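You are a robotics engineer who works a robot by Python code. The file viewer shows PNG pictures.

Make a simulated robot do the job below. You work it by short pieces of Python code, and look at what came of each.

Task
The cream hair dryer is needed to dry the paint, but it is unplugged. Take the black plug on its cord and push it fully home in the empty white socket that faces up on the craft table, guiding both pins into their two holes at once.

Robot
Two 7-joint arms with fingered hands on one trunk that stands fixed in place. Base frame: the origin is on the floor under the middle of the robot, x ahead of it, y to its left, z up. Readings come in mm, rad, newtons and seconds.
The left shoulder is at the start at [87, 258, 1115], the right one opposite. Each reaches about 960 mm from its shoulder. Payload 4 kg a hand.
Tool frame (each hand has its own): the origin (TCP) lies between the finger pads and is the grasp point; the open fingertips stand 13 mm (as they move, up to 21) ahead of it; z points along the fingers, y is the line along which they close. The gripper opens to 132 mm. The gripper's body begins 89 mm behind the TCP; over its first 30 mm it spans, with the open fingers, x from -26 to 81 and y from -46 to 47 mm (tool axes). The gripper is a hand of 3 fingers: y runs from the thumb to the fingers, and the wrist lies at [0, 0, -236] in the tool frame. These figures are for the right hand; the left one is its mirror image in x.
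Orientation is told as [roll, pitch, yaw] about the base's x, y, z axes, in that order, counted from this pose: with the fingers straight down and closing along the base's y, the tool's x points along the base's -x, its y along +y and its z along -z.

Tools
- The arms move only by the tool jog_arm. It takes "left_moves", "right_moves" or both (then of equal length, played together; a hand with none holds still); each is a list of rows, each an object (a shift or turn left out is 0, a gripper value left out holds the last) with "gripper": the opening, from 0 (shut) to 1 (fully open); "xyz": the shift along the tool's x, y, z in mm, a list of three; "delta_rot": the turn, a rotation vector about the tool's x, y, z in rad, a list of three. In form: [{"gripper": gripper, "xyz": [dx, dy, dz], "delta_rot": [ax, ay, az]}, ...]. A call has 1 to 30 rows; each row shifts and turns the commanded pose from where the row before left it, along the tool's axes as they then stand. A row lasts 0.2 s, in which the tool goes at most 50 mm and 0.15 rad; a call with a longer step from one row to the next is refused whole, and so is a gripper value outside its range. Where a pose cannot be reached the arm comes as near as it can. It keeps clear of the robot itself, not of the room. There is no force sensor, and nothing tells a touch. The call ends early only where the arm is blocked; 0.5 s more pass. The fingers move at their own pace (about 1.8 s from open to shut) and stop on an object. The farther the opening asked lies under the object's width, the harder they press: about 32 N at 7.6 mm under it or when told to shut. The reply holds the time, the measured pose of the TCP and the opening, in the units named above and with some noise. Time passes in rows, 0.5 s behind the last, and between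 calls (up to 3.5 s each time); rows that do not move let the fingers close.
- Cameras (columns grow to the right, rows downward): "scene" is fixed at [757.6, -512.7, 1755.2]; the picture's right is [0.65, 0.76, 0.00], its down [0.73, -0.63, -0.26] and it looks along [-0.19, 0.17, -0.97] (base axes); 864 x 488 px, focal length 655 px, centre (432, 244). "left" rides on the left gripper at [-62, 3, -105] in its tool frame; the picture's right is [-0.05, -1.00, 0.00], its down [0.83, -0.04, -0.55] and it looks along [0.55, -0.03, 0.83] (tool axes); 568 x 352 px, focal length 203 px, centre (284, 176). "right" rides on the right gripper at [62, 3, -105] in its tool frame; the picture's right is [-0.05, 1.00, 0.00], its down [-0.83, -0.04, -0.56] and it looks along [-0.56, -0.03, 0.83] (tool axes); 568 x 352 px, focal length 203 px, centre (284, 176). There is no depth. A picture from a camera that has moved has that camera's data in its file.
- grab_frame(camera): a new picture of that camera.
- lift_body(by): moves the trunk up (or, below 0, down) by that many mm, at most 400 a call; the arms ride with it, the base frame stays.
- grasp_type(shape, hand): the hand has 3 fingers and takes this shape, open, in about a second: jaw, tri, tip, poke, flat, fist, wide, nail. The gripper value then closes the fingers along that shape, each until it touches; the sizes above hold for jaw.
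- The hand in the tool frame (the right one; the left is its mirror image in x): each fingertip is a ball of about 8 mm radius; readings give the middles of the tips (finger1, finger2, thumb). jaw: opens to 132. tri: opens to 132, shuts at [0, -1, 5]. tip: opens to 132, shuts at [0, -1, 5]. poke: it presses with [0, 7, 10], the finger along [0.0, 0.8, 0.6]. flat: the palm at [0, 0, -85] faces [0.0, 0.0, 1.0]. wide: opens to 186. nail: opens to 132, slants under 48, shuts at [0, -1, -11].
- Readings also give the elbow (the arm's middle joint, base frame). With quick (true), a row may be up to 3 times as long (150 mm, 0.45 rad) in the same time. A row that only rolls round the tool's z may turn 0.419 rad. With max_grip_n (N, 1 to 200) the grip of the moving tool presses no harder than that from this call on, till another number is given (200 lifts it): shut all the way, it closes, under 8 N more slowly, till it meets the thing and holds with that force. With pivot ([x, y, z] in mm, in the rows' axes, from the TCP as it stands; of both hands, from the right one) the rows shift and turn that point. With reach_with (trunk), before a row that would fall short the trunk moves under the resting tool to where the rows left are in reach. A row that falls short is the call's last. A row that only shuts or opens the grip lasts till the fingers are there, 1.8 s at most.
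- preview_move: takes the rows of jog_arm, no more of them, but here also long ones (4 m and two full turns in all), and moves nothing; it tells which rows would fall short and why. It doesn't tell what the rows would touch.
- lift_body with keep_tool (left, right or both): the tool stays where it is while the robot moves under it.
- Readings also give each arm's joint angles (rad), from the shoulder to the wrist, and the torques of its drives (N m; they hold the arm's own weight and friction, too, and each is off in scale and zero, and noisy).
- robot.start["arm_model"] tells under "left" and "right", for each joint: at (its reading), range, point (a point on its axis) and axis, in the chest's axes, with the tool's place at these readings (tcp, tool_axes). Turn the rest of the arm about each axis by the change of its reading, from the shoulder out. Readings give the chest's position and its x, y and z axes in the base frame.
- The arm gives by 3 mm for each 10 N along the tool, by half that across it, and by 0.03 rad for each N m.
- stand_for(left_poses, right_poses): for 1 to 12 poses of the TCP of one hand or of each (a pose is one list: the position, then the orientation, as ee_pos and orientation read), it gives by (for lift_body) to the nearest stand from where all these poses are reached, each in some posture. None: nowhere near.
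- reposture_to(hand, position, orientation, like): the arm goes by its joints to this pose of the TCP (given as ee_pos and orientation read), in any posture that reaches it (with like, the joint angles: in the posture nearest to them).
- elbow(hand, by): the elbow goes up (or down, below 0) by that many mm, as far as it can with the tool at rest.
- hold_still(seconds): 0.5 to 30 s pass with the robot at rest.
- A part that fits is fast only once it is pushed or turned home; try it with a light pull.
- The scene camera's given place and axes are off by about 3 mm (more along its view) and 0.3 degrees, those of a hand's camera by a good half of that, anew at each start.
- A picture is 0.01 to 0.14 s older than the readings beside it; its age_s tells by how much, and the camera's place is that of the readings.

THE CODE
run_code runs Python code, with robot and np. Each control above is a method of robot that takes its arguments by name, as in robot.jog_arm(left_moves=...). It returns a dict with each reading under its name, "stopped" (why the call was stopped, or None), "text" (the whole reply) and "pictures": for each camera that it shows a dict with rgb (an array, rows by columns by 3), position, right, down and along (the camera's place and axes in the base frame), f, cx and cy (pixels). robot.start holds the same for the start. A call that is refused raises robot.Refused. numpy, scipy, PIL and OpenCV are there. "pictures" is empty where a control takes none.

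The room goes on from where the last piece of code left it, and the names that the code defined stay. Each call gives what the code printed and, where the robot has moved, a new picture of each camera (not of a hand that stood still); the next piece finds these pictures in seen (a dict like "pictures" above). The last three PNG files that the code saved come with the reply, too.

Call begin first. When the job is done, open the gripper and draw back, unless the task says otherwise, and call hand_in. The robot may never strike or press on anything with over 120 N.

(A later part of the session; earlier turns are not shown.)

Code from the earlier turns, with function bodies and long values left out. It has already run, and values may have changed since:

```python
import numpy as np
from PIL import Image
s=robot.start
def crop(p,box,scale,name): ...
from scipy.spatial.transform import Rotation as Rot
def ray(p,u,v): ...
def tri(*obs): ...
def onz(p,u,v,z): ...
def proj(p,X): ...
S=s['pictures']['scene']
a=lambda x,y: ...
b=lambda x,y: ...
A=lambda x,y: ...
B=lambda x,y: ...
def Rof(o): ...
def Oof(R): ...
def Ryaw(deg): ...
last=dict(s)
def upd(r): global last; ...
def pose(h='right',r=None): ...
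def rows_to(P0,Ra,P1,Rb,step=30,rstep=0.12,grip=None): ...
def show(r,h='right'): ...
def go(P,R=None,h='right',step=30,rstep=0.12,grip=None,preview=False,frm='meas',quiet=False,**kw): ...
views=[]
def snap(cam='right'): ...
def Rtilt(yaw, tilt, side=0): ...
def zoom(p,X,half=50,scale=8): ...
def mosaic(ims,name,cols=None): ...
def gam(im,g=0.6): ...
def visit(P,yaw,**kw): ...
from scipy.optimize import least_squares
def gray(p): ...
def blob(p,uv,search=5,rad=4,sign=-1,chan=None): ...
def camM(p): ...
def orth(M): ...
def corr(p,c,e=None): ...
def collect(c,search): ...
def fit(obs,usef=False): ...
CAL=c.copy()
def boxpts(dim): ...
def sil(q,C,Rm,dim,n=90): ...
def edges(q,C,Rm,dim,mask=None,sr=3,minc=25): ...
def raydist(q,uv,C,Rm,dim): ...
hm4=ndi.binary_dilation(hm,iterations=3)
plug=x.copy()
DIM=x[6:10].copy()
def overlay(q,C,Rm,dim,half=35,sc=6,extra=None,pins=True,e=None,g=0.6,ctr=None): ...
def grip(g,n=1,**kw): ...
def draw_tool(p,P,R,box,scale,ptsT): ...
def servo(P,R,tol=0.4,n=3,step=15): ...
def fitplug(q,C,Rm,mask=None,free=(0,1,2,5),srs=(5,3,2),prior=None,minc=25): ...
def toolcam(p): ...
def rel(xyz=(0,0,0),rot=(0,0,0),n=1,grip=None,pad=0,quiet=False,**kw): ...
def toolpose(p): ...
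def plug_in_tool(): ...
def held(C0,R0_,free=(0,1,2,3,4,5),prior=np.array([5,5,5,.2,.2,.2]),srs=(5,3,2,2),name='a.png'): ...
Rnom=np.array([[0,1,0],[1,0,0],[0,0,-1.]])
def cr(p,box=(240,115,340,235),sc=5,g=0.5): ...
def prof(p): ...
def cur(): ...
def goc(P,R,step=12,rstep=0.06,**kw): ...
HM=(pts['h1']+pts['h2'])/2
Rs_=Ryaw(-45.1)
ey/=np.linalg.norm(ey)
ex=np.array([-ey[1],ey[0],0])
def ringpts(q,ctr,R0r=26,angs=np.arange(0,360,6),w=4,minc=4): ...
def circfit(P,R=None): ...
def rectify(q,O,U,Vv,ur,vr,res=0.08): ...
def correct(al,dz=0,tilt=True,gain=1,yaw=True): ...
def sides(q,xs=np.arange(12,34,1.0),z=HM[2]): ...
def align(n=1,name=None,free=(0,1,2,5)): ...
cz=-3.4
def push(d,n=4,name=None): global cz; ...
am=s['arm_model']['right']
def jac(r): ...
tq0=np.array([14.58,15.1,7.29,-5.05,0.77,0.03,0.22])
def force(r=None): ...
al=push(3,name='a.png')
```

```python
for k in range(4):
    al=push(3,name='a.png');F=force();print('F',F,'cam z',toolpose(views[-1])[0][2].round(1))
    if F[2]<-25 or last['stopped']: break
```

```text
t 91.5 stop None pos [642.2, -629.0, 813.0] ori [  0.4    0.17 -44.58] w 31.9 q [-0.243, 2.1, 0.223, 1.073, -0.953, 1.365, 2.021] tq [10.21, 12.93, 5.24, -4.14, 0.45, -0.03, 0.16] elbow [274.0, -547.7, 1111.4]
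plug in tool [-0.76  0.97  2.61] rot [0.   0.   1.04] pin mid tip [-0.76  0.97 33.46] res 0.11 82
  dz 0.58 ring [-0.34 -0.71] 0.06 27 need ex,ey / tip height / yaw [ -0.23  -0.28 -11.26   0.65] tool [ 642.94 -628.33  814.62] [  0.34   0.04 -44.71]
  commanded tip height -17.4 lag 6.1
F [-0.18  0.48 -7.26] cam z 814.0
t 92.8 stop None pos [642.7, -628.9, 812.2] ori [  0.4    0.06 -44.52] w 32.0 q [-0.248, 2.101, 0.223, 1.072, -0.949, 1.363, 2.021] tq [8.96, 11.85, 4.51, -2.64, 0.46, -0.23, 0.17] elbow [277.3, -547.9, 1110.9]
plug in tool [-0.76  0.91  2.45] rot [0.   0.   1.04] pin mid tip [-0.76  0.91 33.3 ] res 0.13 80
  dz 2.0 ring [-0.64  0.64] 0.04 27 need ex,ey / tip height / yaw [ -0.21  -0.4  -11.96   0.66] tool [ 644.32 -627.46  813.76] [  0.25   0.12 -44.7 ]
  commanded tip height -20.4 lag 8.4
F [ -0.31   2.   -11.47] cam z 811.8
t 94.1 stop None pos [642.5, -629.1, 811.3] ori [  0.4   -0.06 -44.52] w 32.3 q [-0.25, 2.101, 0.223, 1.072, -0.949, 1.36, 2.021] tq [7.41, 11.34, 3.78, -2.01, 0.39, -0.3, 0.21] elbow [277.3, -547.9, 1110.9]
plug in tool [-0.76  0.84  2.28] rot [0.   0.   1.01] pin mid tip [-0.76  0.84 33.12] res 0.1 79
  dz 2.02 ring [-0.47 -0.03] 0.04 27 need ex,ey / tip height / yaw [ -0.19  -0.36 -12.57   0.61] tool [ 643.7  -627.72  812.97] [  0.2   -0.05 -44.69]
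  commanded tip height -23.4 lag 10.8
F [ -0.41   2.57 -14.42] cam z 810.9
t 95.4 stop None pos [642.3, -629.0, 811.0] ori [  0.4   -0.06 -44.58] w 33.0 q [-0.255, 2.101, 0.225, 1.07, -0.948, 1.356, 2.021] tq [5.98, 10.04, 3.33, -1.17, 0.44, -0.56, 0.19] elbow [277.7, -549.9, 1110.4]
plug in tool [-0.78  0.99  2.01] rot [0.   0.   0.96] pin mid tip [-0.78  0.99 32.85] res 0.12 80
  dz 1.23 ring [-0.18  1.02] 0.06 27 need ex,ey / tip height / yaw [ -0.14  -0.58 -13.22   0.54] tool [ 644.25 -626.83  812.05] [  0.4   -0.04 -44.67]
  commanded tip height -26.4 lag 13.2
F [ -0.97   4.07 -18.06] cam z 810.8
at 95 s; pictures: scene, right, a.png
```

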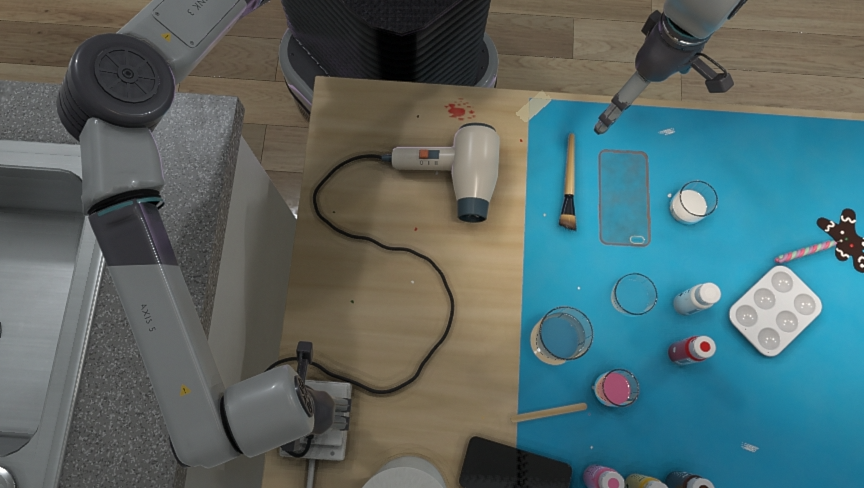

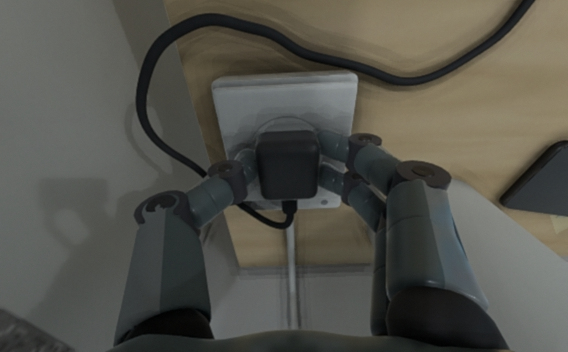

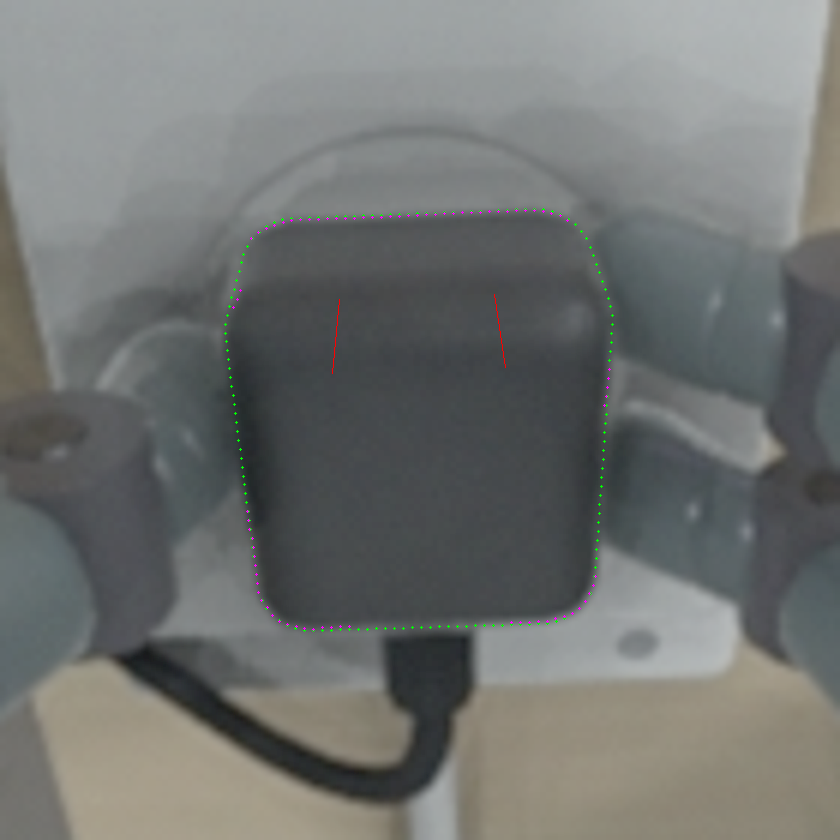

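```python
rel((0,-0.8,0),n=1,pad=1,quiet=True)
for k in range(3):
    al=push(3,name='a.png');F=force();print('F',F,'cam z',toolpose(views[-1])[0][2].round(1),last['right_fingertips'])
    if F[2]<-35 or last['stopped']: break
```

```text
t 97.2 stop None pos [642.4, -628.4, 811.3] ori [  0.46  -0.17 -44.58] w 33.5 q [-0.257, 2.1, 0.225, 1.07, -0.946, 1.351, 2.019] tq [3.34, 10.24, 1.9, -0.84, 0.08, -0.56, 0.2] elbow [276.9, -548.2, 1108.0]
plug in tool [-0.74  1.18  1.54] rot [0.   0.   0.73] pin mid tip [-0.74  1.18 32.38] res 0.15 81
  dz 2.68 ring [-1.45  0.8 ] 0.05 27 need ex,ey / tip height / yaw [ -0.1   -0.79 -13.76   0.23] tool [ 645.   -627.9   811.04] [  0.42  -0.16 -44.59]
  commanded tip height -29.4 lag 15.6
F [ -1.35   3.69 -21.71] cam z 808.4 [[12.2, 24.3, 4.4], [-12.3, 22.8, 4.3], [-0.2, -23.1, 3.3]]
t 98.5 stop None pos [642.5, -628.8, 806.9] ori [  0.46  -0.17 -44.58] w 33.6 q [-0.26, 2.098, 0.223, 1.072, -0.946, 1.346, 2.019] tq [3.56, 9.3, 1.36, -1.08, -0.36, -0.43, 0.18] elbow [275.2, -549.5, 1107.2]
plug in tool [-0.77  1.43  1.77] rot [0.   0.   0.48] pin mid tip [-0.77  1.43 32.61] res 0.11 81
  dz 1.66 ring [-0.77  0.8 ] 0.05 27 need ex,ey / tip height / yaw [ -0.07  -0.89 -16.77  -0.04] tool [ 644.34 -627.55  808.25] [  0.57  -0.2  -44.58]
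  commanded tip height -32.4 lag 15.6
F [ -1.59   1.83 -21.71] cam z 806.6 [[12.2, 24.3, 4.4], [-11.0, 23.9, 4.2], [-0.9, -21.8, 2.9]]
t 99.8 stop None pos [642.6, -628.7, 806.9] ori [  0.46  -0.17 -44.58] w 33.4 q [-0.264, 2.1, 0.223, 1.07, -0.946, 1.344, 2.018] tq [1.61, 8.43, 0.72, -0.02, -0.21, -0.59, 0.19] elbow [275.2, -549.5, 1107.2]
plug in tool [-0.77  1.31  1.7 ] rot [0.  0.  0.4] pin mid tip [-0.77  1.31 32.55] res 0.1 81
  dz 1.64 ring [-0.72  0.79] 0.06 27 need ex,ey / tip height / yaw [ -0.07  -0.84 -16.75  -0.12] tool [ 644.33 -627.45  808.21] [  0.56  -0.27 -44.57]
  commanded tip height -35.4 lag 18.7
F [ -1.58   3.55 -25.8 ] cam z 806.6 [[12.2, 24.3, 4.4], [-11.0, 23.9, 4.2], [0.0, -22.8, 3.1]]
at 100 s; pictures: scene, right, a.png
```

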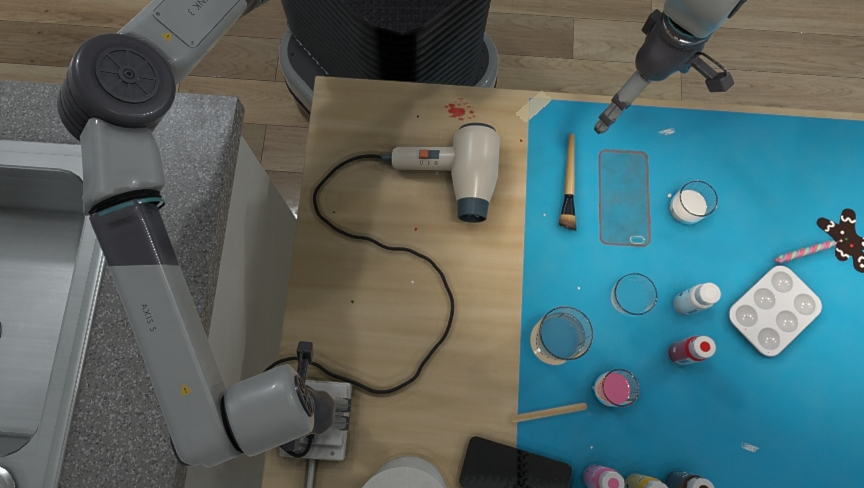

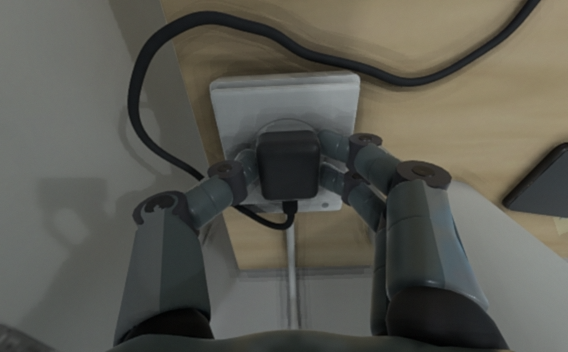

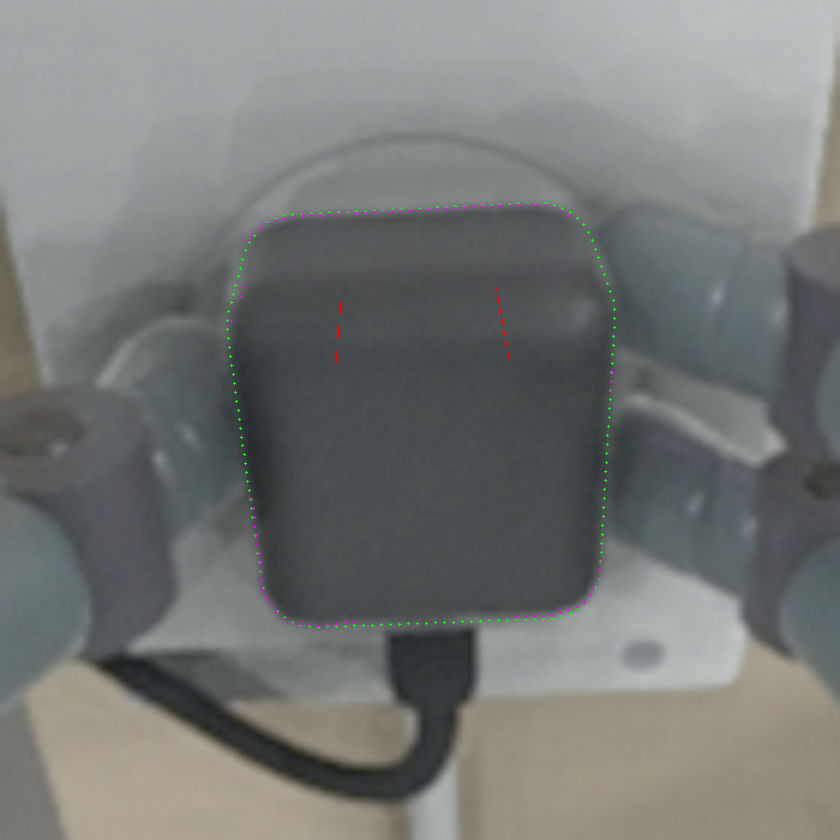

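```python
al=push(2);print(force())
al=push(-12,n=6);print(force())
al=push(-5,n=4);print(force())
```

```text
t 101.1 stop None pos [642.6, -628.7, 806.8] ori [  0.52  -0.23 -44.63] w 33.8 q [-0.265, 2.1, 0.225, 1.068, -0.944, 1.342, 2.018] tq [0.19, 7.56, -0.34, 1.05, -0.29, -0.66, 0.2] elbow [275.2, -549.5, 1107.2]
plug in tool [-0.75  1.28  1.6 ] rot [0.   0.   0.44] pin mid tip [-0.75  1.28 32.44] res 0.12 82
  dz 1.62 ring [-0.79  0.79] 0.05 27 need ex,ey / tip height / yaw [ -0.07  -0.88 -16.73  -0.07] tool [ 644.41 -627.46  808.12] [  0.59  -0.3  -44.59]
  commanded tip height -37.4 lag 20.7
[ -1.64   4.38 -29.53]
t 102.8 stop None pos [642.5, -628.9, 807.3] ori [  0.57   0.11 -44.63] w 33.4 q [-0.248, 2.098, 0.218, 1.077, -0.948, 1.351, 2.021] tq [11.1, 12.89, 5.73, -3.95, 0.34, -0.35, 0.19] elbow [274.6, -549.0, 1111.0]
plug in tool [-0.73  1.4   2.09] rot [0.   0.   0.36] pin mid tip [-0.73  1.4  32.94] res 0.11 80
  dz 1.66 ring [-1.19  0.14] 0.05 27 need ex,ey / tip height / yaw [ -0.18  -0.85 -16.69  -0.11] tool [ 644.2  -628.41  808.66] [  0.59   0.07 -44.62]
  commanded tip height -25.4 lag 8.7
[-1.47  0.84 -7.15]
t 104.3 stop None pos [641.5, -629.0, 807.0] ori [  0.57   0.17 -44.63] w 33.2 q [-0.243, 2.098, 0.215, 1.08, -0.948, 1.354, 2.023] tq [14.27, 15.01, 7.53, -5.16, 0.81, 0.18, 0.18] elbow [273.7, -548.4, 1110.5]
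plug in tool [-0.78  1.52  2.41] rot [0.  0.  0.5] pin mid tip [-0.78  1.52 33.26] res 0.14 83
  dz 1.28 ring [0.62 0.07] 0.04 27 need ex,ey / tip height / yaw [ -0.32  -0.8  -16.76   0.08] tool [ 642.76 -627.16  808.92] [  0.43   0.22 -44.67]
  commanded tip height -20.4 lag 3.6
[ 0.57 -0.19  0.39]
at 104 s; pictures: scene
```

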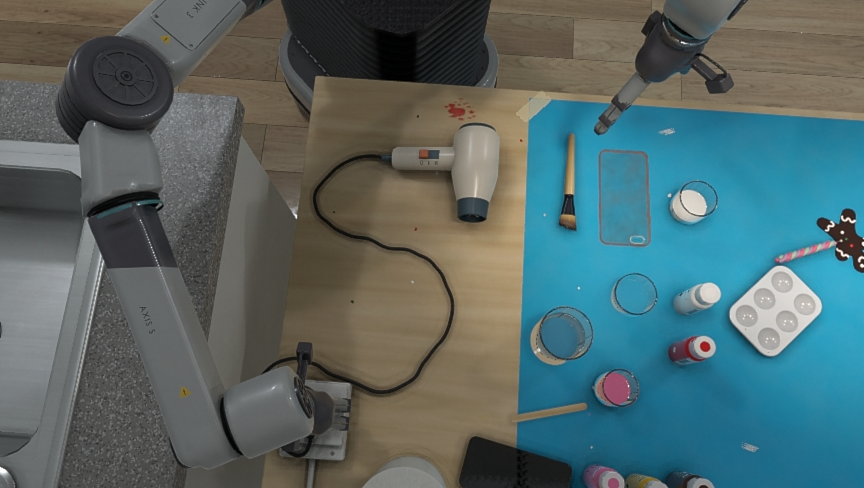

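```python
grip(46/132)
rel((0,0,-8),n=2,pad=1);grip(62/132);w0=snap()
rel((0,0,-37),n=4,pad=1);grip(1.0)
w1=snap()
mosaic([cr(w0,(200,80,380,240),4,0.7),cr(w1,(200,60,380,220),4,0.7)],'a.png')
```

```text
None 45.6 [[11.9, 31.3, 5.2], [-11.5, 31.2, 4.9], [0.1, -32.2, 4.2]] [641.3, -628.9, 807.4]
t 106.5 stop None pos [641.9, -629.1, 815.6] ori [  0.17   0.23 -44.58] w 45.5 q [-0.236, 2.107, 0.215, 1.072, -0.944, 1.37, 2.019] tq [13.31, 15.61, 6.88, -5.23, 0.84, 0.09, 0.19] elbow [275.6, -548.9, 1114.3]
None 61.6 [[12.6, 39.1, 4.7], [-11.7, 39.7, 6.3], [0.0, -39.6, 4.1]] [642.0, -629.1, 815.3]
t 108.6 stop None pos [641.8, -628.8, 852.0] ori [  0.17   0.23 -44.58] w 61.6 q [-0.175, 2.122, 0.222, 1.047, -0.953, 1.449, 2.014] tq [14.06, 15.99, 7.41, -5.7, 0.82, 0.15, 0.19] elbow [271.7, -545.6, 1119.0]
None 131.6 [[11.7, 75.3, 4.2], [-12.0, 73.3, 5.1], [-1.1, -75.0, 4.0]] [641.9, -628.7, 851.9]
at 110 s; pictures: scene, right, a.png
```

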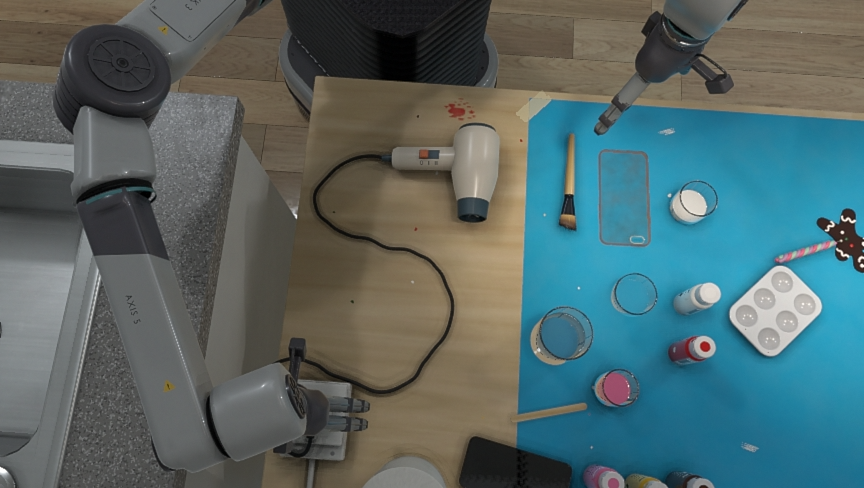

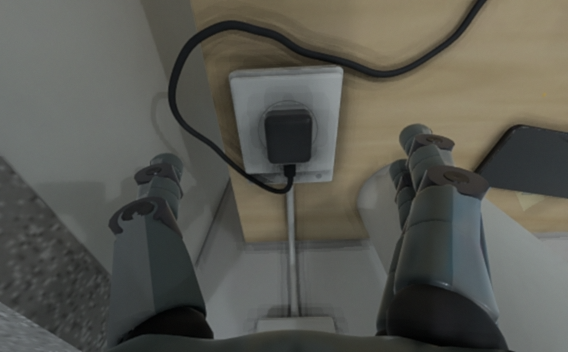

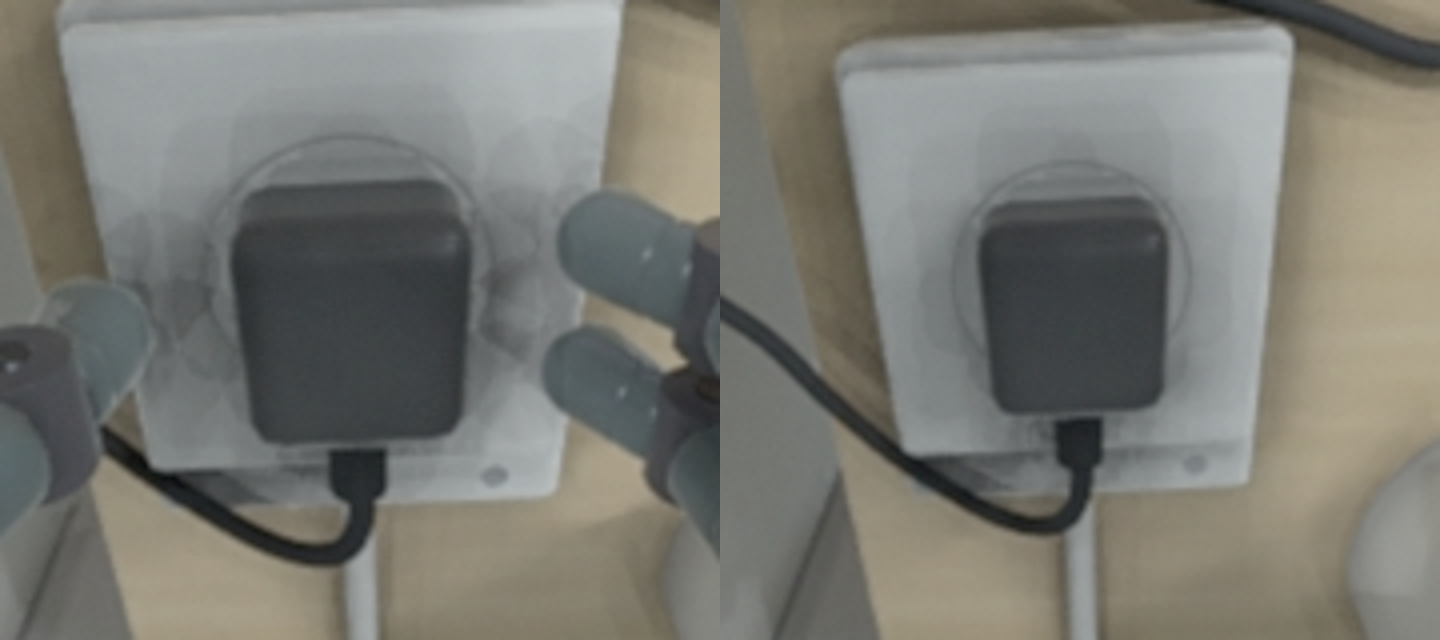

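```python
def visit(P,yaw):
    r=goc(P,Ryaw(yaw),step=20,rstep=0.1)
    if r['stopped'] or r['right_elbow'][2]<1050: raise RuntimeError(r['stopped'])
    return snap()
W=[w1]
for P,y in [((605,-615,855),5),((585,-568,835),-45),((570,-550,815),-45),((650,-520,825),-72)]:
    W.append(visit(P,y))
Cs=HM+[0,0,DIM[2]];Rsock=Rot.from_euler('z',44.91,degrees=True).as_matrix()
def measure(W,name='a.png'):
    qs=[]
    for p in W:
        q=corr(p,CAL)
        for it in range(2):
            rp=ringpts(q,HM,24.8,np.arange(0,360,4),w=4,minc=4)
            # keep ring points not hidden by the plug
            keep=raydist(q,proj(q,rp),Cs,Rsock,DIM)>3
            x_,m_,n_=circfit(rp[keep],24.8);q['position']=q['position']-x_[0]*ex-x_[1]*ey
        print('ring',n_,round(m_,2),end='; ');qs.append(q)
    print()
    x=np.zeros(6);M=np.stack([ex,ey,[0,0,1]],1)
    def ed(q,C,Rm,sr): return edges(q,C,Rm,DIM,hm4,sr,18)
    for sr in(4,3,2):
        C=Cs+M@x[:3];Rm=Rot.from_rotvec(M@x[3:]).as_matrix()@Rsock;ED=[ed(q,C,Rm,sr) for q in qs]
        f=lambda x:np.concatenate([raydist(q,e,Cs+M@x[:3],Rot.from_rotvec(M@x[3:]).as_matrix()@Rsock,DIM)-plug[10] for q,e in zip(qs,ED)])
        o=least_squares(f,x,loss='soft_l1',f_scale=0.3,x_scale=[1,1,1,.03,.03,.03]);x=o.x
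    print('offset from flush',x[:3],'rot',np.degrees(x[3:]),np.median(np.abs(o.fun)))
    for q,e in zip(qs,ED):
        o=least_squares(lambda z:raydist(q,e,Cs+[0,0,z[0]],Rsock,DIM)-plug[10],[0.],loss='soft_l1',f_scale=0.3);print(' gap if centred',o.x,len(e))
    mosaic([overlay(q,Cs,Rsock,DIM,half=35,sc=8,pins=False) for q in qs],name,3)
    return qs
qs=measure(W)
```

```text
t 112.4 stop None pos [605.3, -617.1, 856.2] ori [-0.11  0.23  4.98] w 131.7 q [-0.016, 1.969, 0.265, 1.225, -1.168, 1.518, 1.267] tq [12.07, 16.92, 8.48, -3.47, 0.7, 0.17, 0.2] elbow [225.1, -567.1, 1105.4]
t 114.6 stop None pos [583.5, -570.4, 832.3] ori [  0.11  -0.11 -45.09] w 131.7 q [0.147, 1.948, 0.108, 1.44, -1.185, 1.447, 2.276] tq [10.57, 18.11, 9.1, -3.44, 0.89, -0.02, 0.13] elbow [207.1, -570.8, 1104.4]
t 115.3 stop None pos [569.2, -551.8, 815.3] ori [  0.23  -0.17 -45.03] w 131.7 q [0.237, 1.897, 0.042, 1.541, -1.243, 1.436, 2.34] tq [9.75, 18.28, 9.35, -3.55, 0.87, 0.14, 0.12] elbow [191.2, -578.6, 1093.3]
t 117.0 stop None pos [649.2, -518.6, 825.7] ori [  0.17   0.06 -71.85] w 131.7 q [-0.148, 2.169, 0.243, 1.34, -0.977, 1.325, 2.766] tq [13.48, 13.07, 7.76, -4.81, 0.76, -0.02, 0.21] elbow [274.5, -535.9, 1137.8]
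ring 44 0.09; ring 37 0.1; ring 48 0.15; ring 48 0.09; ring 31 0.1; 
offset from flush [-0.05  0.49  1.11] rot [ 0.68  0.52 -0.1 ] 0.1292549602406876
 gap if centred [1.31] 110
 gap if centred [2.22] 94
 gap if centred [1.21] 89
 gap if centred [0.87] 86
 gap if centred [0.65] 81
at 117 s; pictures: scene, right, a.png
```

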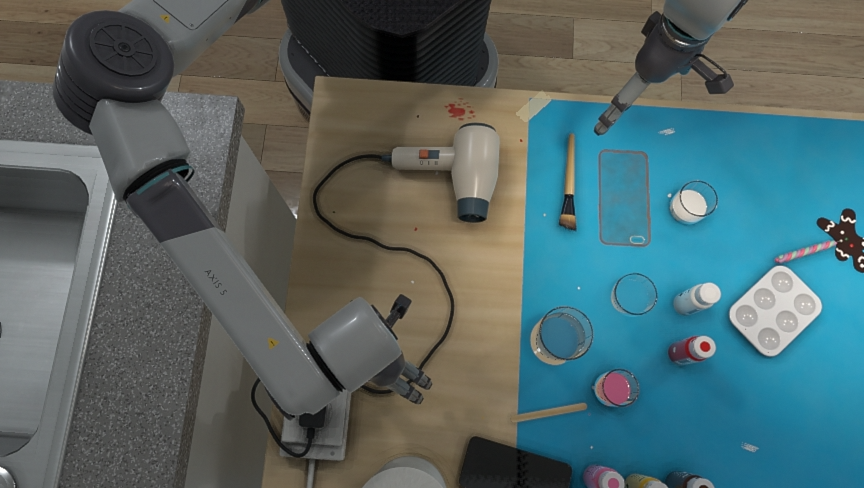

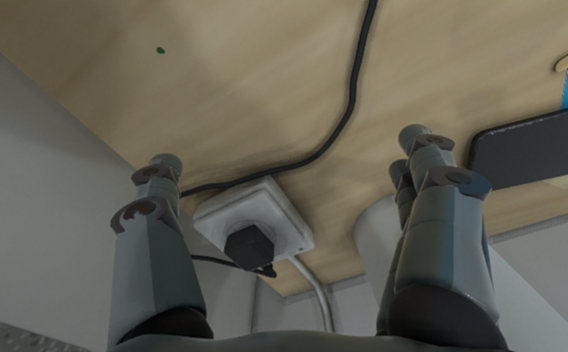

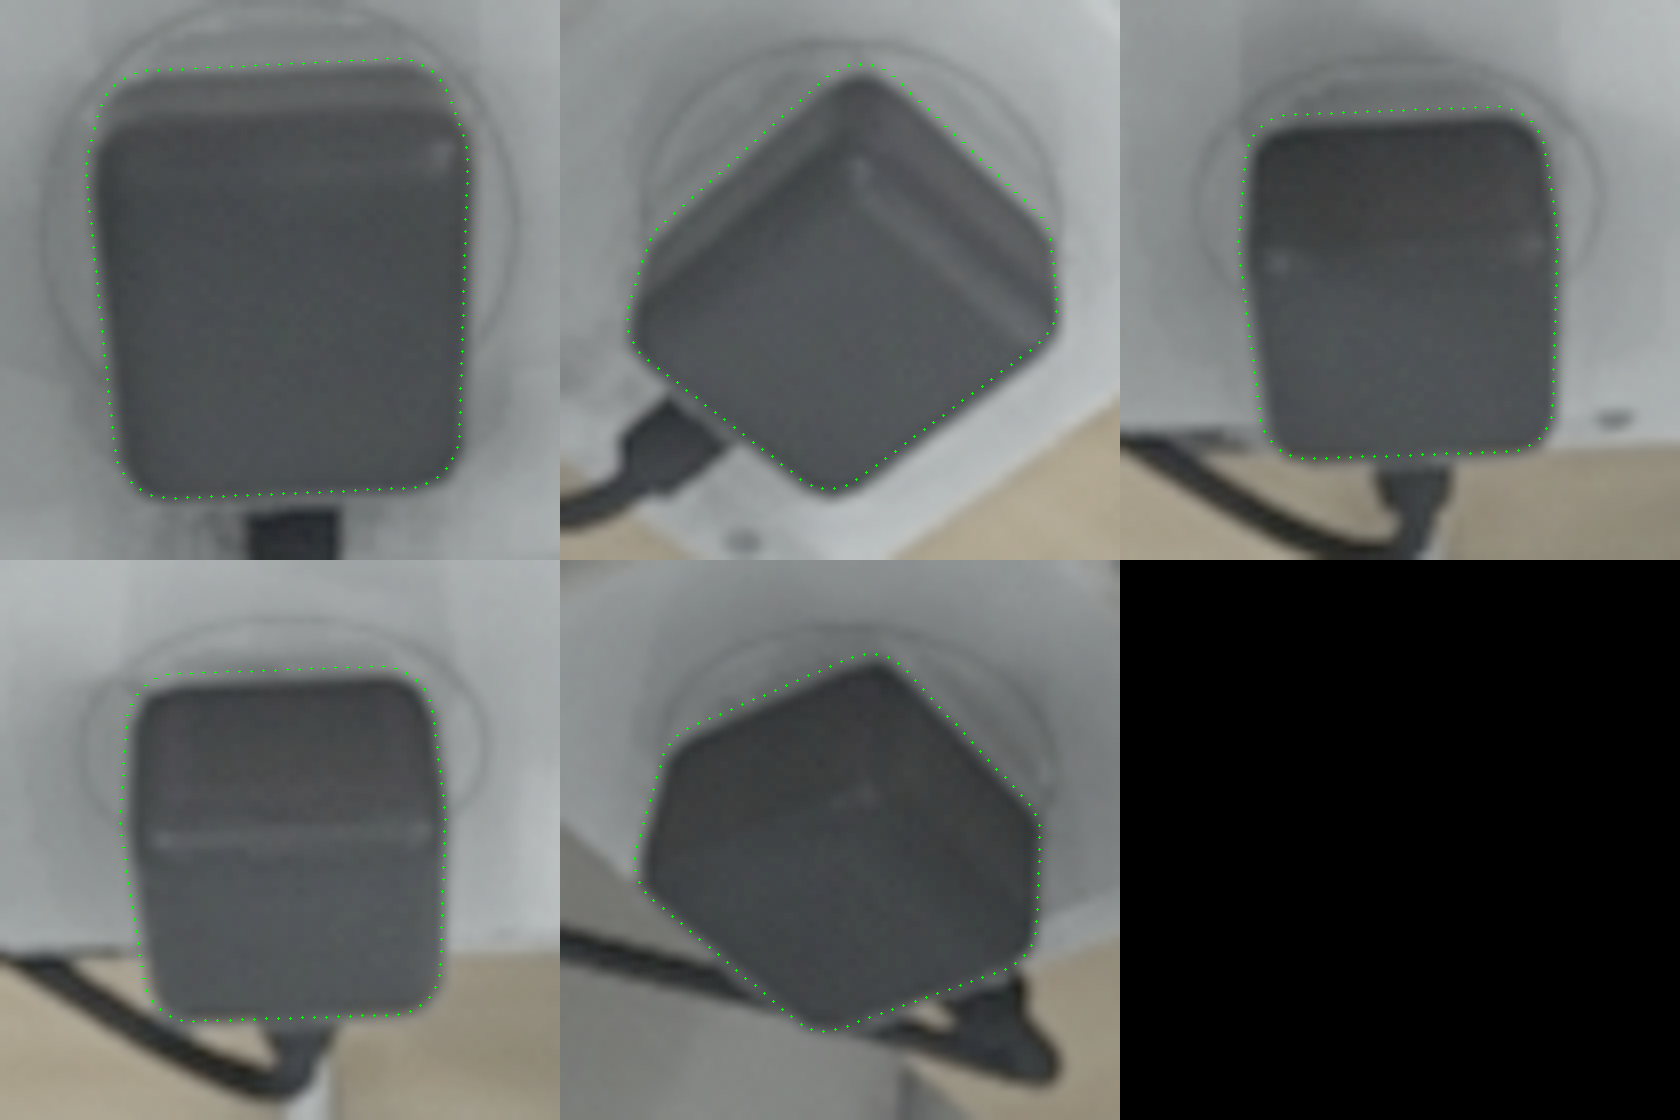

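```python
goc([640,-570,865],Rs_,step=20,rstep=0.1)
grip(0)
Pt=np.r_[HM[:2],845]-3*ey
goc(Pt+[0,0,10],Rs_,step=12)
P,R=cur();print(P,Pt);rel(R.T@(Pt-P),n=3,pad=2)
tq0=np.array(last['right_joint torques'])
p=snap();P,R=toolpose(p);print(P,[(R@np.array(f)+P-HM)@np.stack([ex,ey,[0,0,1]],1) for f in last['right_fingertips']])
```

```text
t 118.5 stop None pos [635.3, -571.5, 865.1] ori [ -0.23   0.29 -45.09] w 131.7 q [-0.091, 2.115, 0.257, 1.225, -1.021, 1.461, 2.189] tq [12.92, 15.65, 7.29, -4.69, 0.75, 0.07, 0.21] elbow [255.9, -543.6, 1133.4]
None 0.2 [[12.4, 3.9, 4.5], [-12.3, 3.5, 5.7], [0.3, -7.0, 3.7]] [635.3, -571.4, 865.0]
t 125.8 stop None pos [644.6, -633.6, 857.0] ori [ -0.23  -0.11 -45.21] w 0.2 q [-0.201, 2.122, 0.258, 1.023, -0.972, 1.463, 2.021] tq [14.32, 14.87, 7.08, -5.21, 0.69, 0.06, 0.24] elbow [271.6, -544.3, 1121.7]
[ 646.05 -632.42  857.86] [ 642.39 -629.75  845.  ]
t 126.8 stop None pos [642.1, -630.9, 844.0] ori [ -0.23  -0.11 -45.21] w 0.2 q [-0.197, 2.108, 0.248, 1.056, -0.983, 1.435, 2.039] tq [14.27, 14.47, 7.53, -5.2, 0.79, 0.1, 0.15] elbow [271.9, -544.8, 1117.6]
[ 643.22 -627.49  842.95] [array([13.11, -2.38, 48.13]), array([-10.88,  -2.97,  48.24]), array([ 1.01, -0.62, 49.92])]
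at 127 s; pictures: scene, right
```

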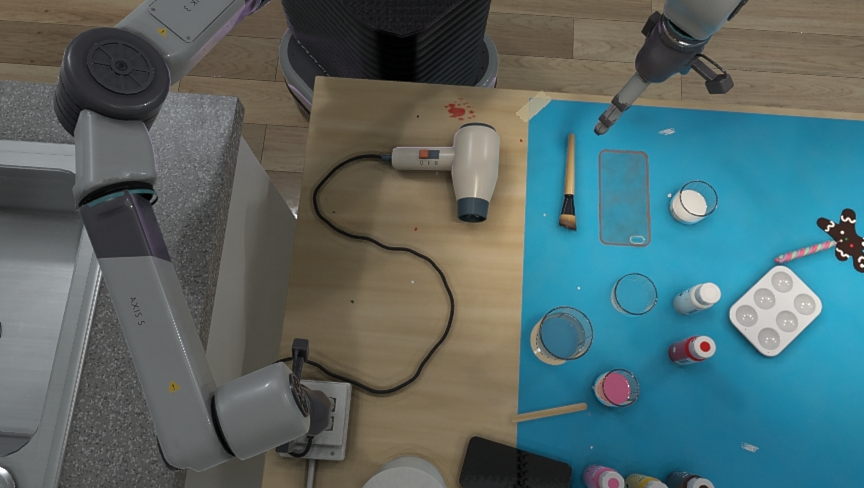

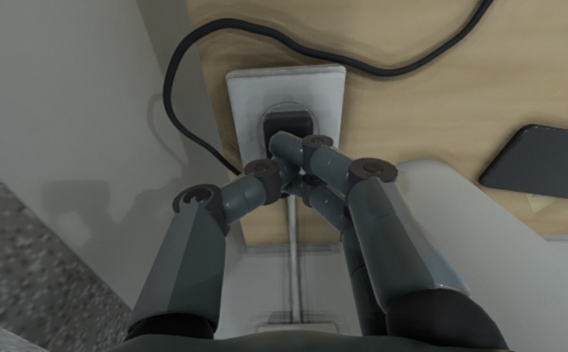

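```python
def gapmeas():
    p=snap();q=corr(p,CAL)
    x_,m_,n_=circfit(ringpts(q,HM,24.8,np.arange(-40,41,3),w=4,minc=3),24.8);q['position']=q['position']-x_[0]*ex-x_[1]*ey
    e=edges(q,Cs+[0,0,1],Rsock,DIM,None,2,18)
    L=np.array([onz(q,u,v,HM[2]+3) for u,v in e])-HM;k=(L@ex>12)&(np.abs(L@ey)<11)
    o=least_squares(lambda z:raydist(q,e[k],Cs+[0,0,z[0]],Rsock,DIM)-plug[10],[0.],loss='soft_l1',f_scale=0.3)
    return round(o.x[0],2),int(k.sum()),toolpose(p)[0].round(1)
print(gapmeas())
rel((-0.8,1.5,12),n=4,pad=2,quiet=True);print(force(),gapmeas());tot=0
for d in(4,4,4,4,4,3,3):
    r=rel((0,0,d),n=3,pad=1,quiet=True);tot+=d;F=force();print(tot,r['stopped'],F,gapmeas(),r['right_fingertips'])
    if r['stopped'] or F[2]<-38: break
```

```text
(np.float64(0.91), 19, array([ 643.2, -627.5,  843. ]))
[ 0.11  0.57 -1.68] (np.float64(1.47), 21, array([ 644.6, -626.9,  832.4]))
4 None [-0.15 -0.98 -4.07] (np.float64(0.89), 21, array([ 644.5, -625.8,  829.9])) [[12.1, -1.6, 2.4], [-11.9, -2.1, 2.3], [0.0, 0.2, 0.6]]
8 None [ -2.24  -0.63 -11.1 ] (np.float64(1.02), 22, array([ 642.3, -626.4,  828.5])) [[11.9, -2.7, 2.0], [-12.4, -3.5, 1.4], [0.0, 0.2, 0.6]]
12 None [ -2.87   1.53 -16.94] (np.float64(0.07), 21, array([ 644.6, -626. ,  827.7])) [[11.6, -3.3, 1.1], [-12.4, -3.5, 1.4], [0.0, 0.2, 0.6]]
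16 None [ -2.64   1.77 -22.04] (np.float64(-0.09), 21, array([ 645.4, -627.2,  827.1])) [[11.6, -3.3, 1.1], [-12.0, -3.1, 1.3], [-0.5, 0.9, -1.7]]
20 None [ -0.4    3.87 -28.55] (np.float64(-0.03), 21, array([ 645.1, -625.8,  827.6])) [[11.7, -4.8, 0.1], [-12.0, -4.5, 1.0], [-0.5, 0.9, -1.7]]
23 None [  0.     4.49 -32.88] (np.float64(-0.05), 21, array([ 645.2, -625.7,  827.4])) [[11.7, -4.8, 0.1], [-12.0, -4.5, 1.0], [-0.5, 0.9, -1.7]]
26 None [ -2.35   5.47 -38.03] (np.float64(0.01), 21, array([ 645.4, -625.6,  827.3])) [[11.7, -4.8, 0.1], [-12.0, -4.5, 1.0], [-0.5, 0.9, -1.7]]
at 135 s; pictures: scene, right
```

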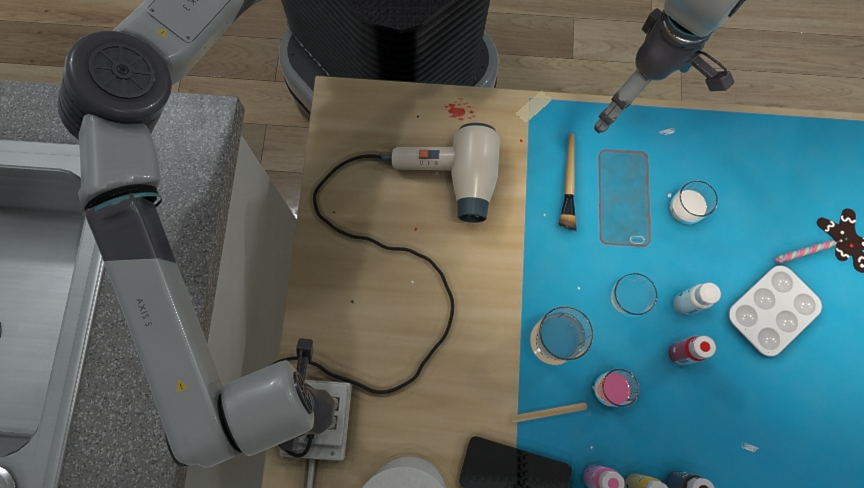

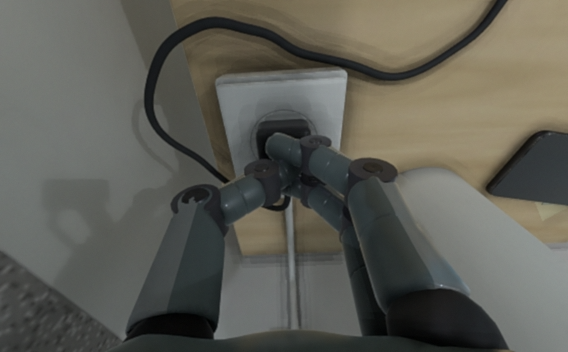

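```python
rel((0,0,-40),n=8,pad=1,quiet=True);print(force(),gapmeas())
rel((0,0,-15),n=2,pad=1);grip(1.0)
W2=[snap()]
for P,y in [((605,-615,855),5),((585,-568,835),-45),((650,-520,830),-72)]:
    W2.append(visit(P,y))
qs=measure(W2)
```

```text
[-0.11  0.28 -1.33] (np.float64(-0.09), 19, array([ 643.9, -627.6,  845.3]))
t 138.4 stop None pos [642.5, -628.2, 861.0] ori [  0.06  -0.4  -45.32] w 0.2 q [-0.222, 2.101, 0.305, 1.033, -1.011, 1.468, 2.042] tq [13.41, 15.61, 7.51, -5.03, 0.88, 0.14, 0.13] elbow [270.4, -544.5, 1122.7]
None 131.7 [[11.6, 72.7, 6.3], [-12.3, 74.9, 5.6], [-0.8, -75.4, 4.7]] [643.3, -629.3, 860.4]
t 142.8 stop None pos [603.7, -616.4, 857.0] ori [0.23 0.11 5.16] w 131.7 q [-0.017, 1.96, 0.283, 1.223, -1.178, 1.527, 1.265] tq [11.78, 16.91, 8.45, -3.93, 0.74, 0.19, 0.14] elbow [225.7, -572.2, 1102.5]
t 145.1 stop None pos [583.6, -565.9, 835.6] ori [ -0.29  -0.23 -45.32] w 131.7 q [0.152, 1.925, 0.147, 1.445, -1.222, 1.482, 2.293] tq [10.08, 17.79, 9.61, -3.51, 0.86, 0.13, 0.18] elbow [202.5, -572.9, 1098.4]
t 146.5 stop None pos [647.2, -521.9, 832.5] ori [ -0.17   0.17 -71.62] w 131.7 q [-0.15, 2.162, 0.258, 1.326, -0.986, 1.354, 2.756] tq [13.87, 12.7, 8.49, -5.56, 0.9, -0.05, 0.21] elbow [272.3, -534.1, 1138.0]
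ring 42 0.09; ring 37 0.1; ring 40 0.1; ring 36 0.09; 
offset from flush [ 0.03  0.18 -0.2 ] rot [0.06 0.8  0.05] 0.12158922065097368
 gap if centred [-0.62] 105
 gap if centred [-0.07] 95
 gap if centred [0.01] 86
 gap if centred [-0.49] 80
at 147 s; pictures: scene, right, a.png
```

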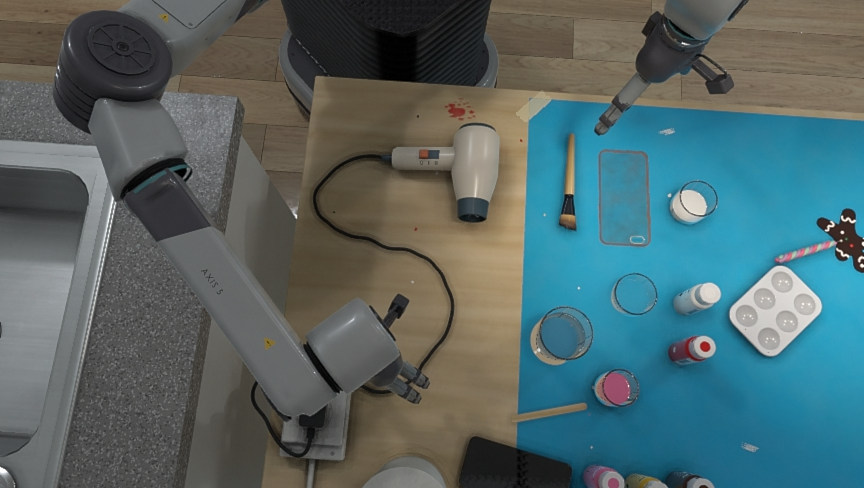

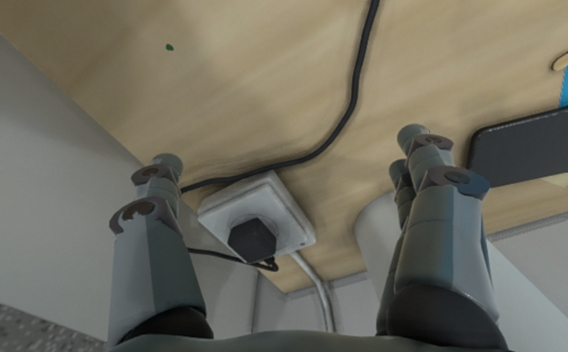

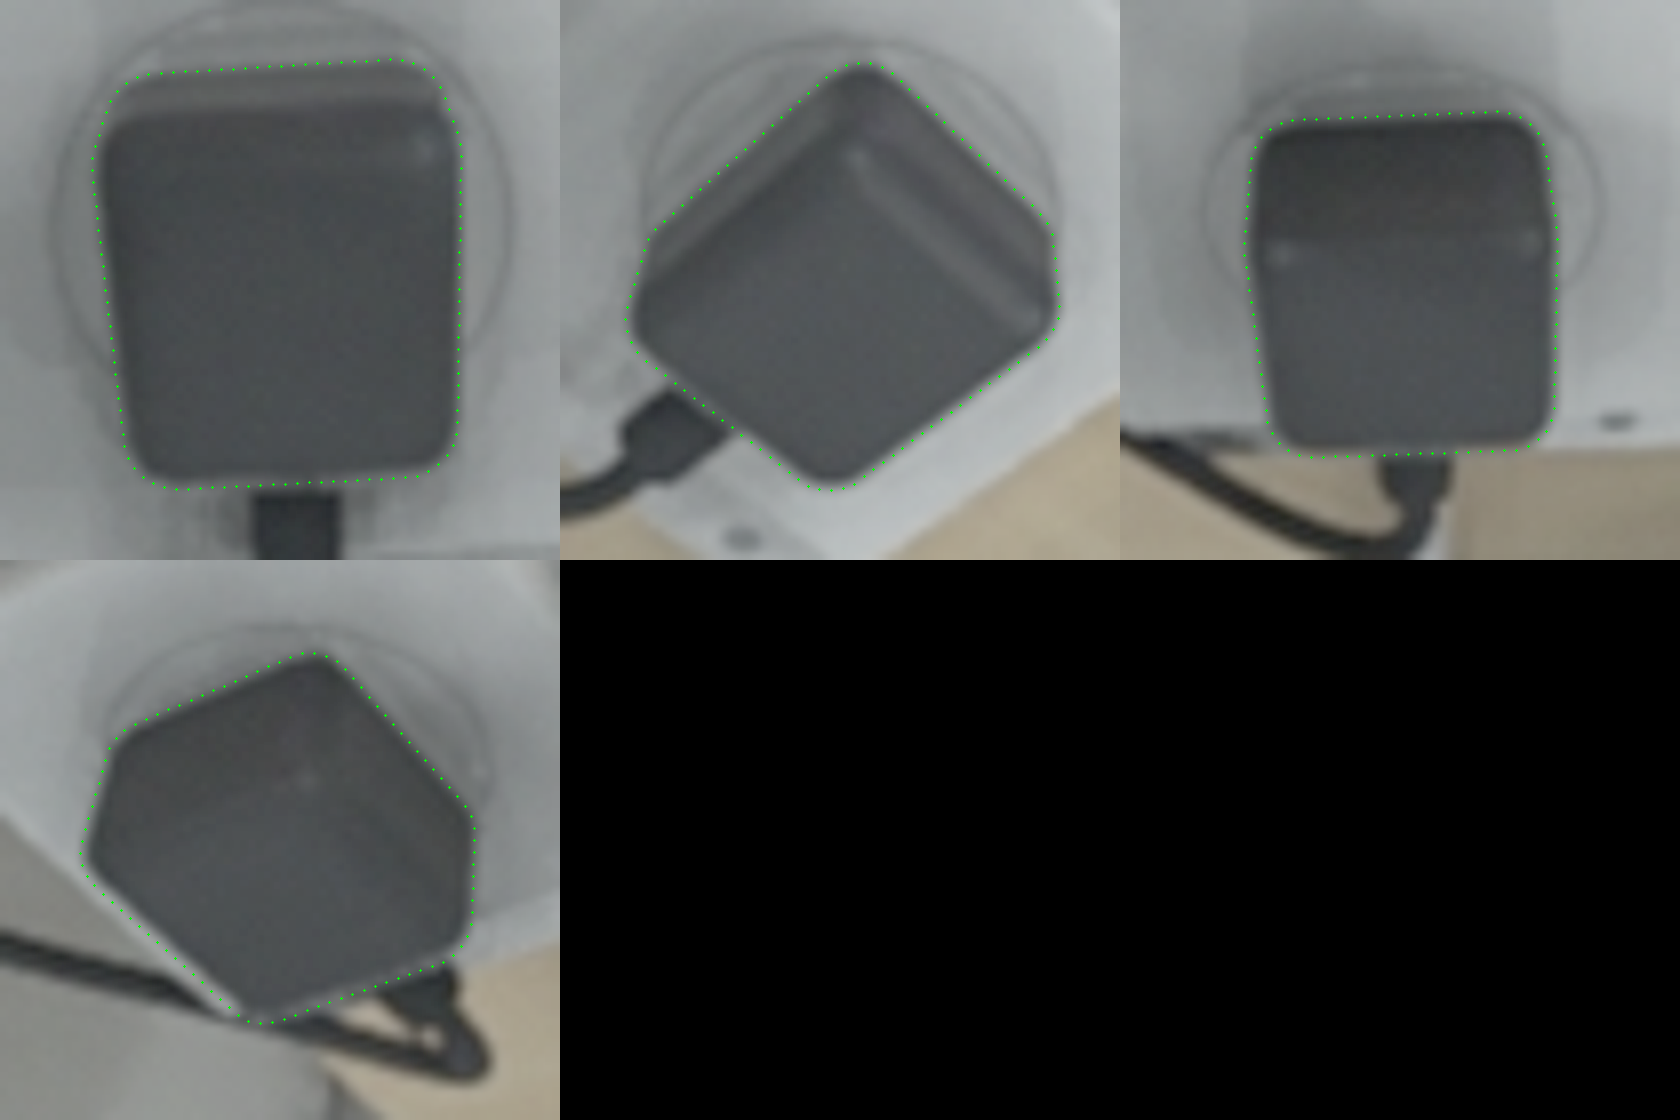

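```python
goc([640,-500,930],Ryaw(-55),step=20,rstep=0.1)
goc([600,-440,990],Ryaw(-45),step=20,rstep=0.1)
upd(robot.hold_still(seconds=3))
fin=robot.grab_frame(camera='scene')['pictures']['scene']
mosaic([Image.fromarray(S['rgb']),Image.fromarray(fin['rgb']),Image.fromarray(np.clip(np.abs(fin['rgb'].astype(int)-S['rgb'])*3,0,255).astype(np.uint8)),cr(fin,(240,330,480,488),3,0.8)],'a.png',2)
```

```text
t 148.3 stop None pos [637.3, -501.1, 929.7] ori [  0.57   0.   -55.23] w 131.7 q [-0.012, 2.192, 0.323, 1.314, -0.983, 1.536, 2.506] tq [13.27, 13.45, 7.79, -4.53, 0.73, 0.17, 0.24] elbow [252.7, -528.0, 1163.1]
t 149.8 stop None pos [599.0, -436.7, 989.4] ori [  0.11  -0.17 -44.81] w 131.7 q [0.117, 2.201, 0.394, 1.464, -0.979, 1.651, 2.494] tq [12.31, 13.38, 8.3, -5.4, 0.8, 0.08, 0.13] elbow [231.3, -525.2, 1181.1]
at 153 s; pictures: scene, right, a.png
```

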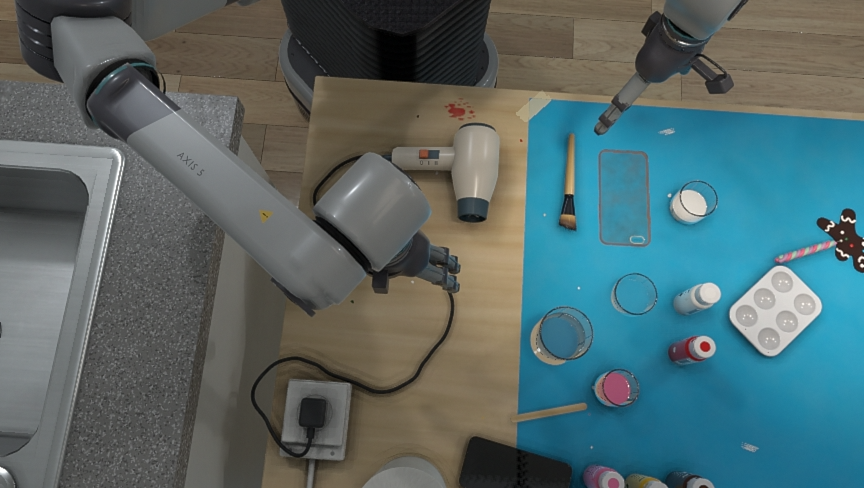

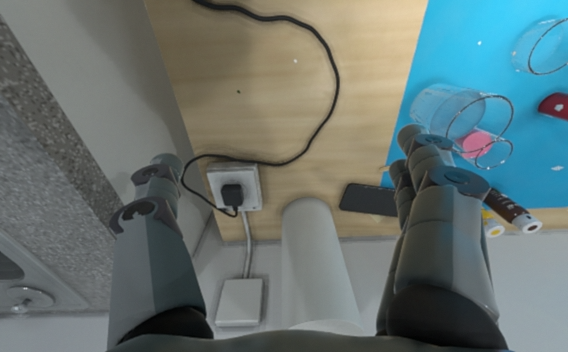

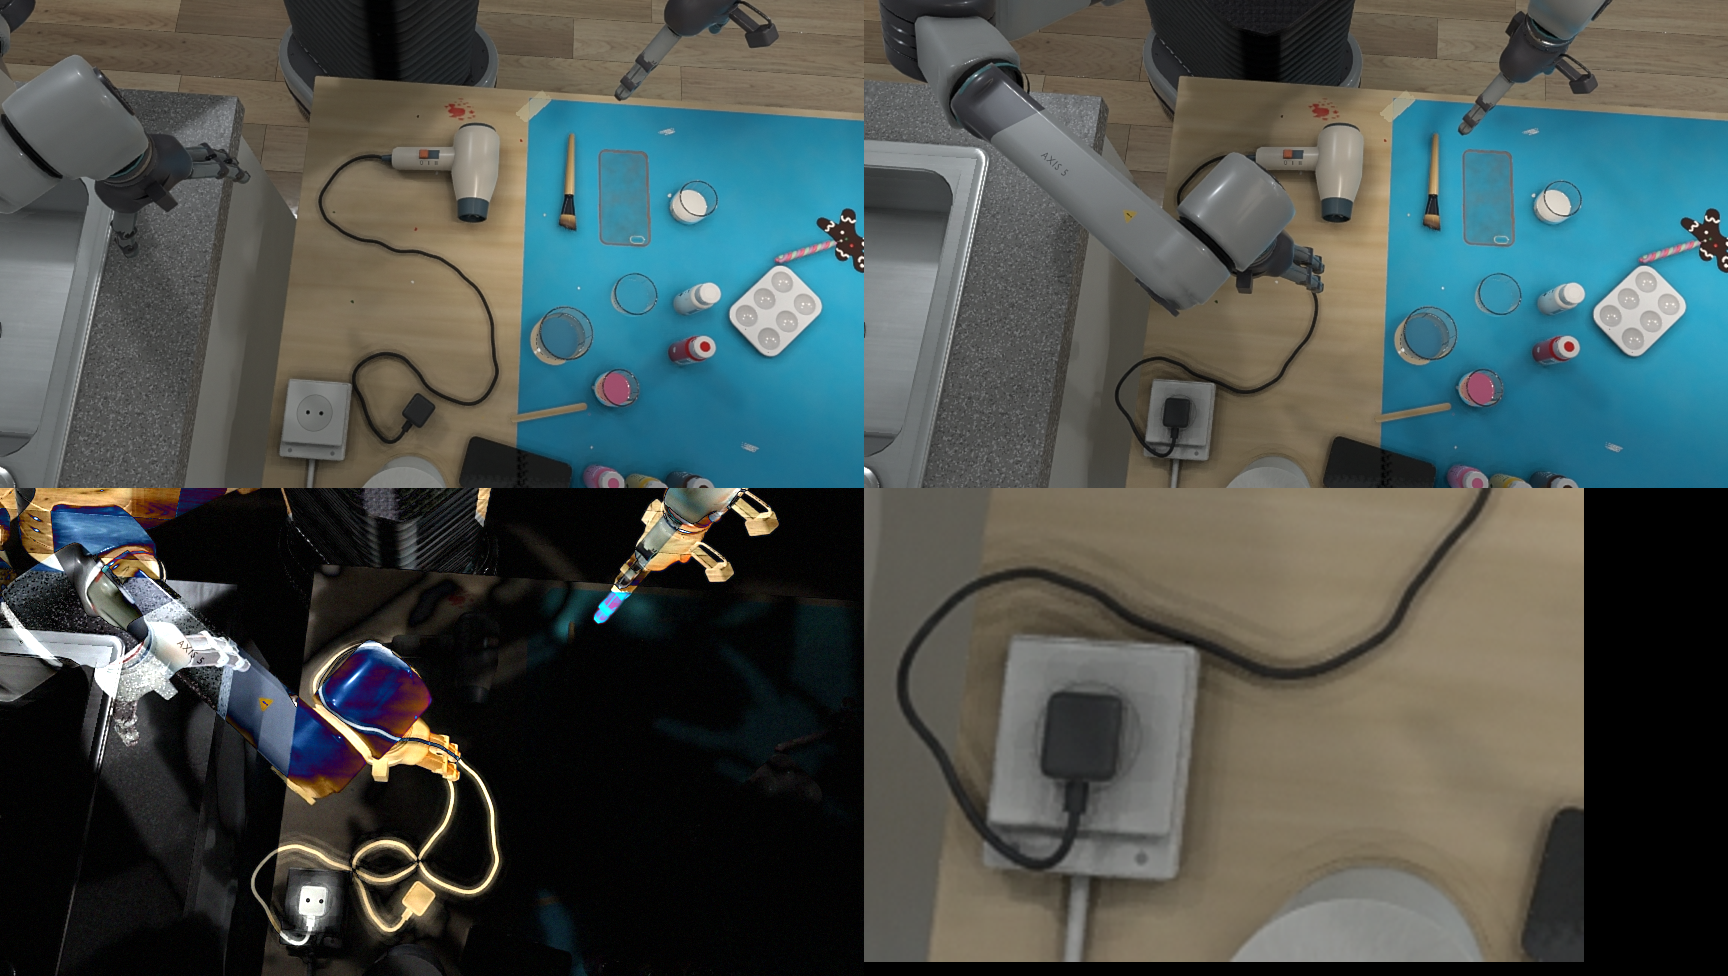

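Request:
hand_in()

```text
Handed in.
```

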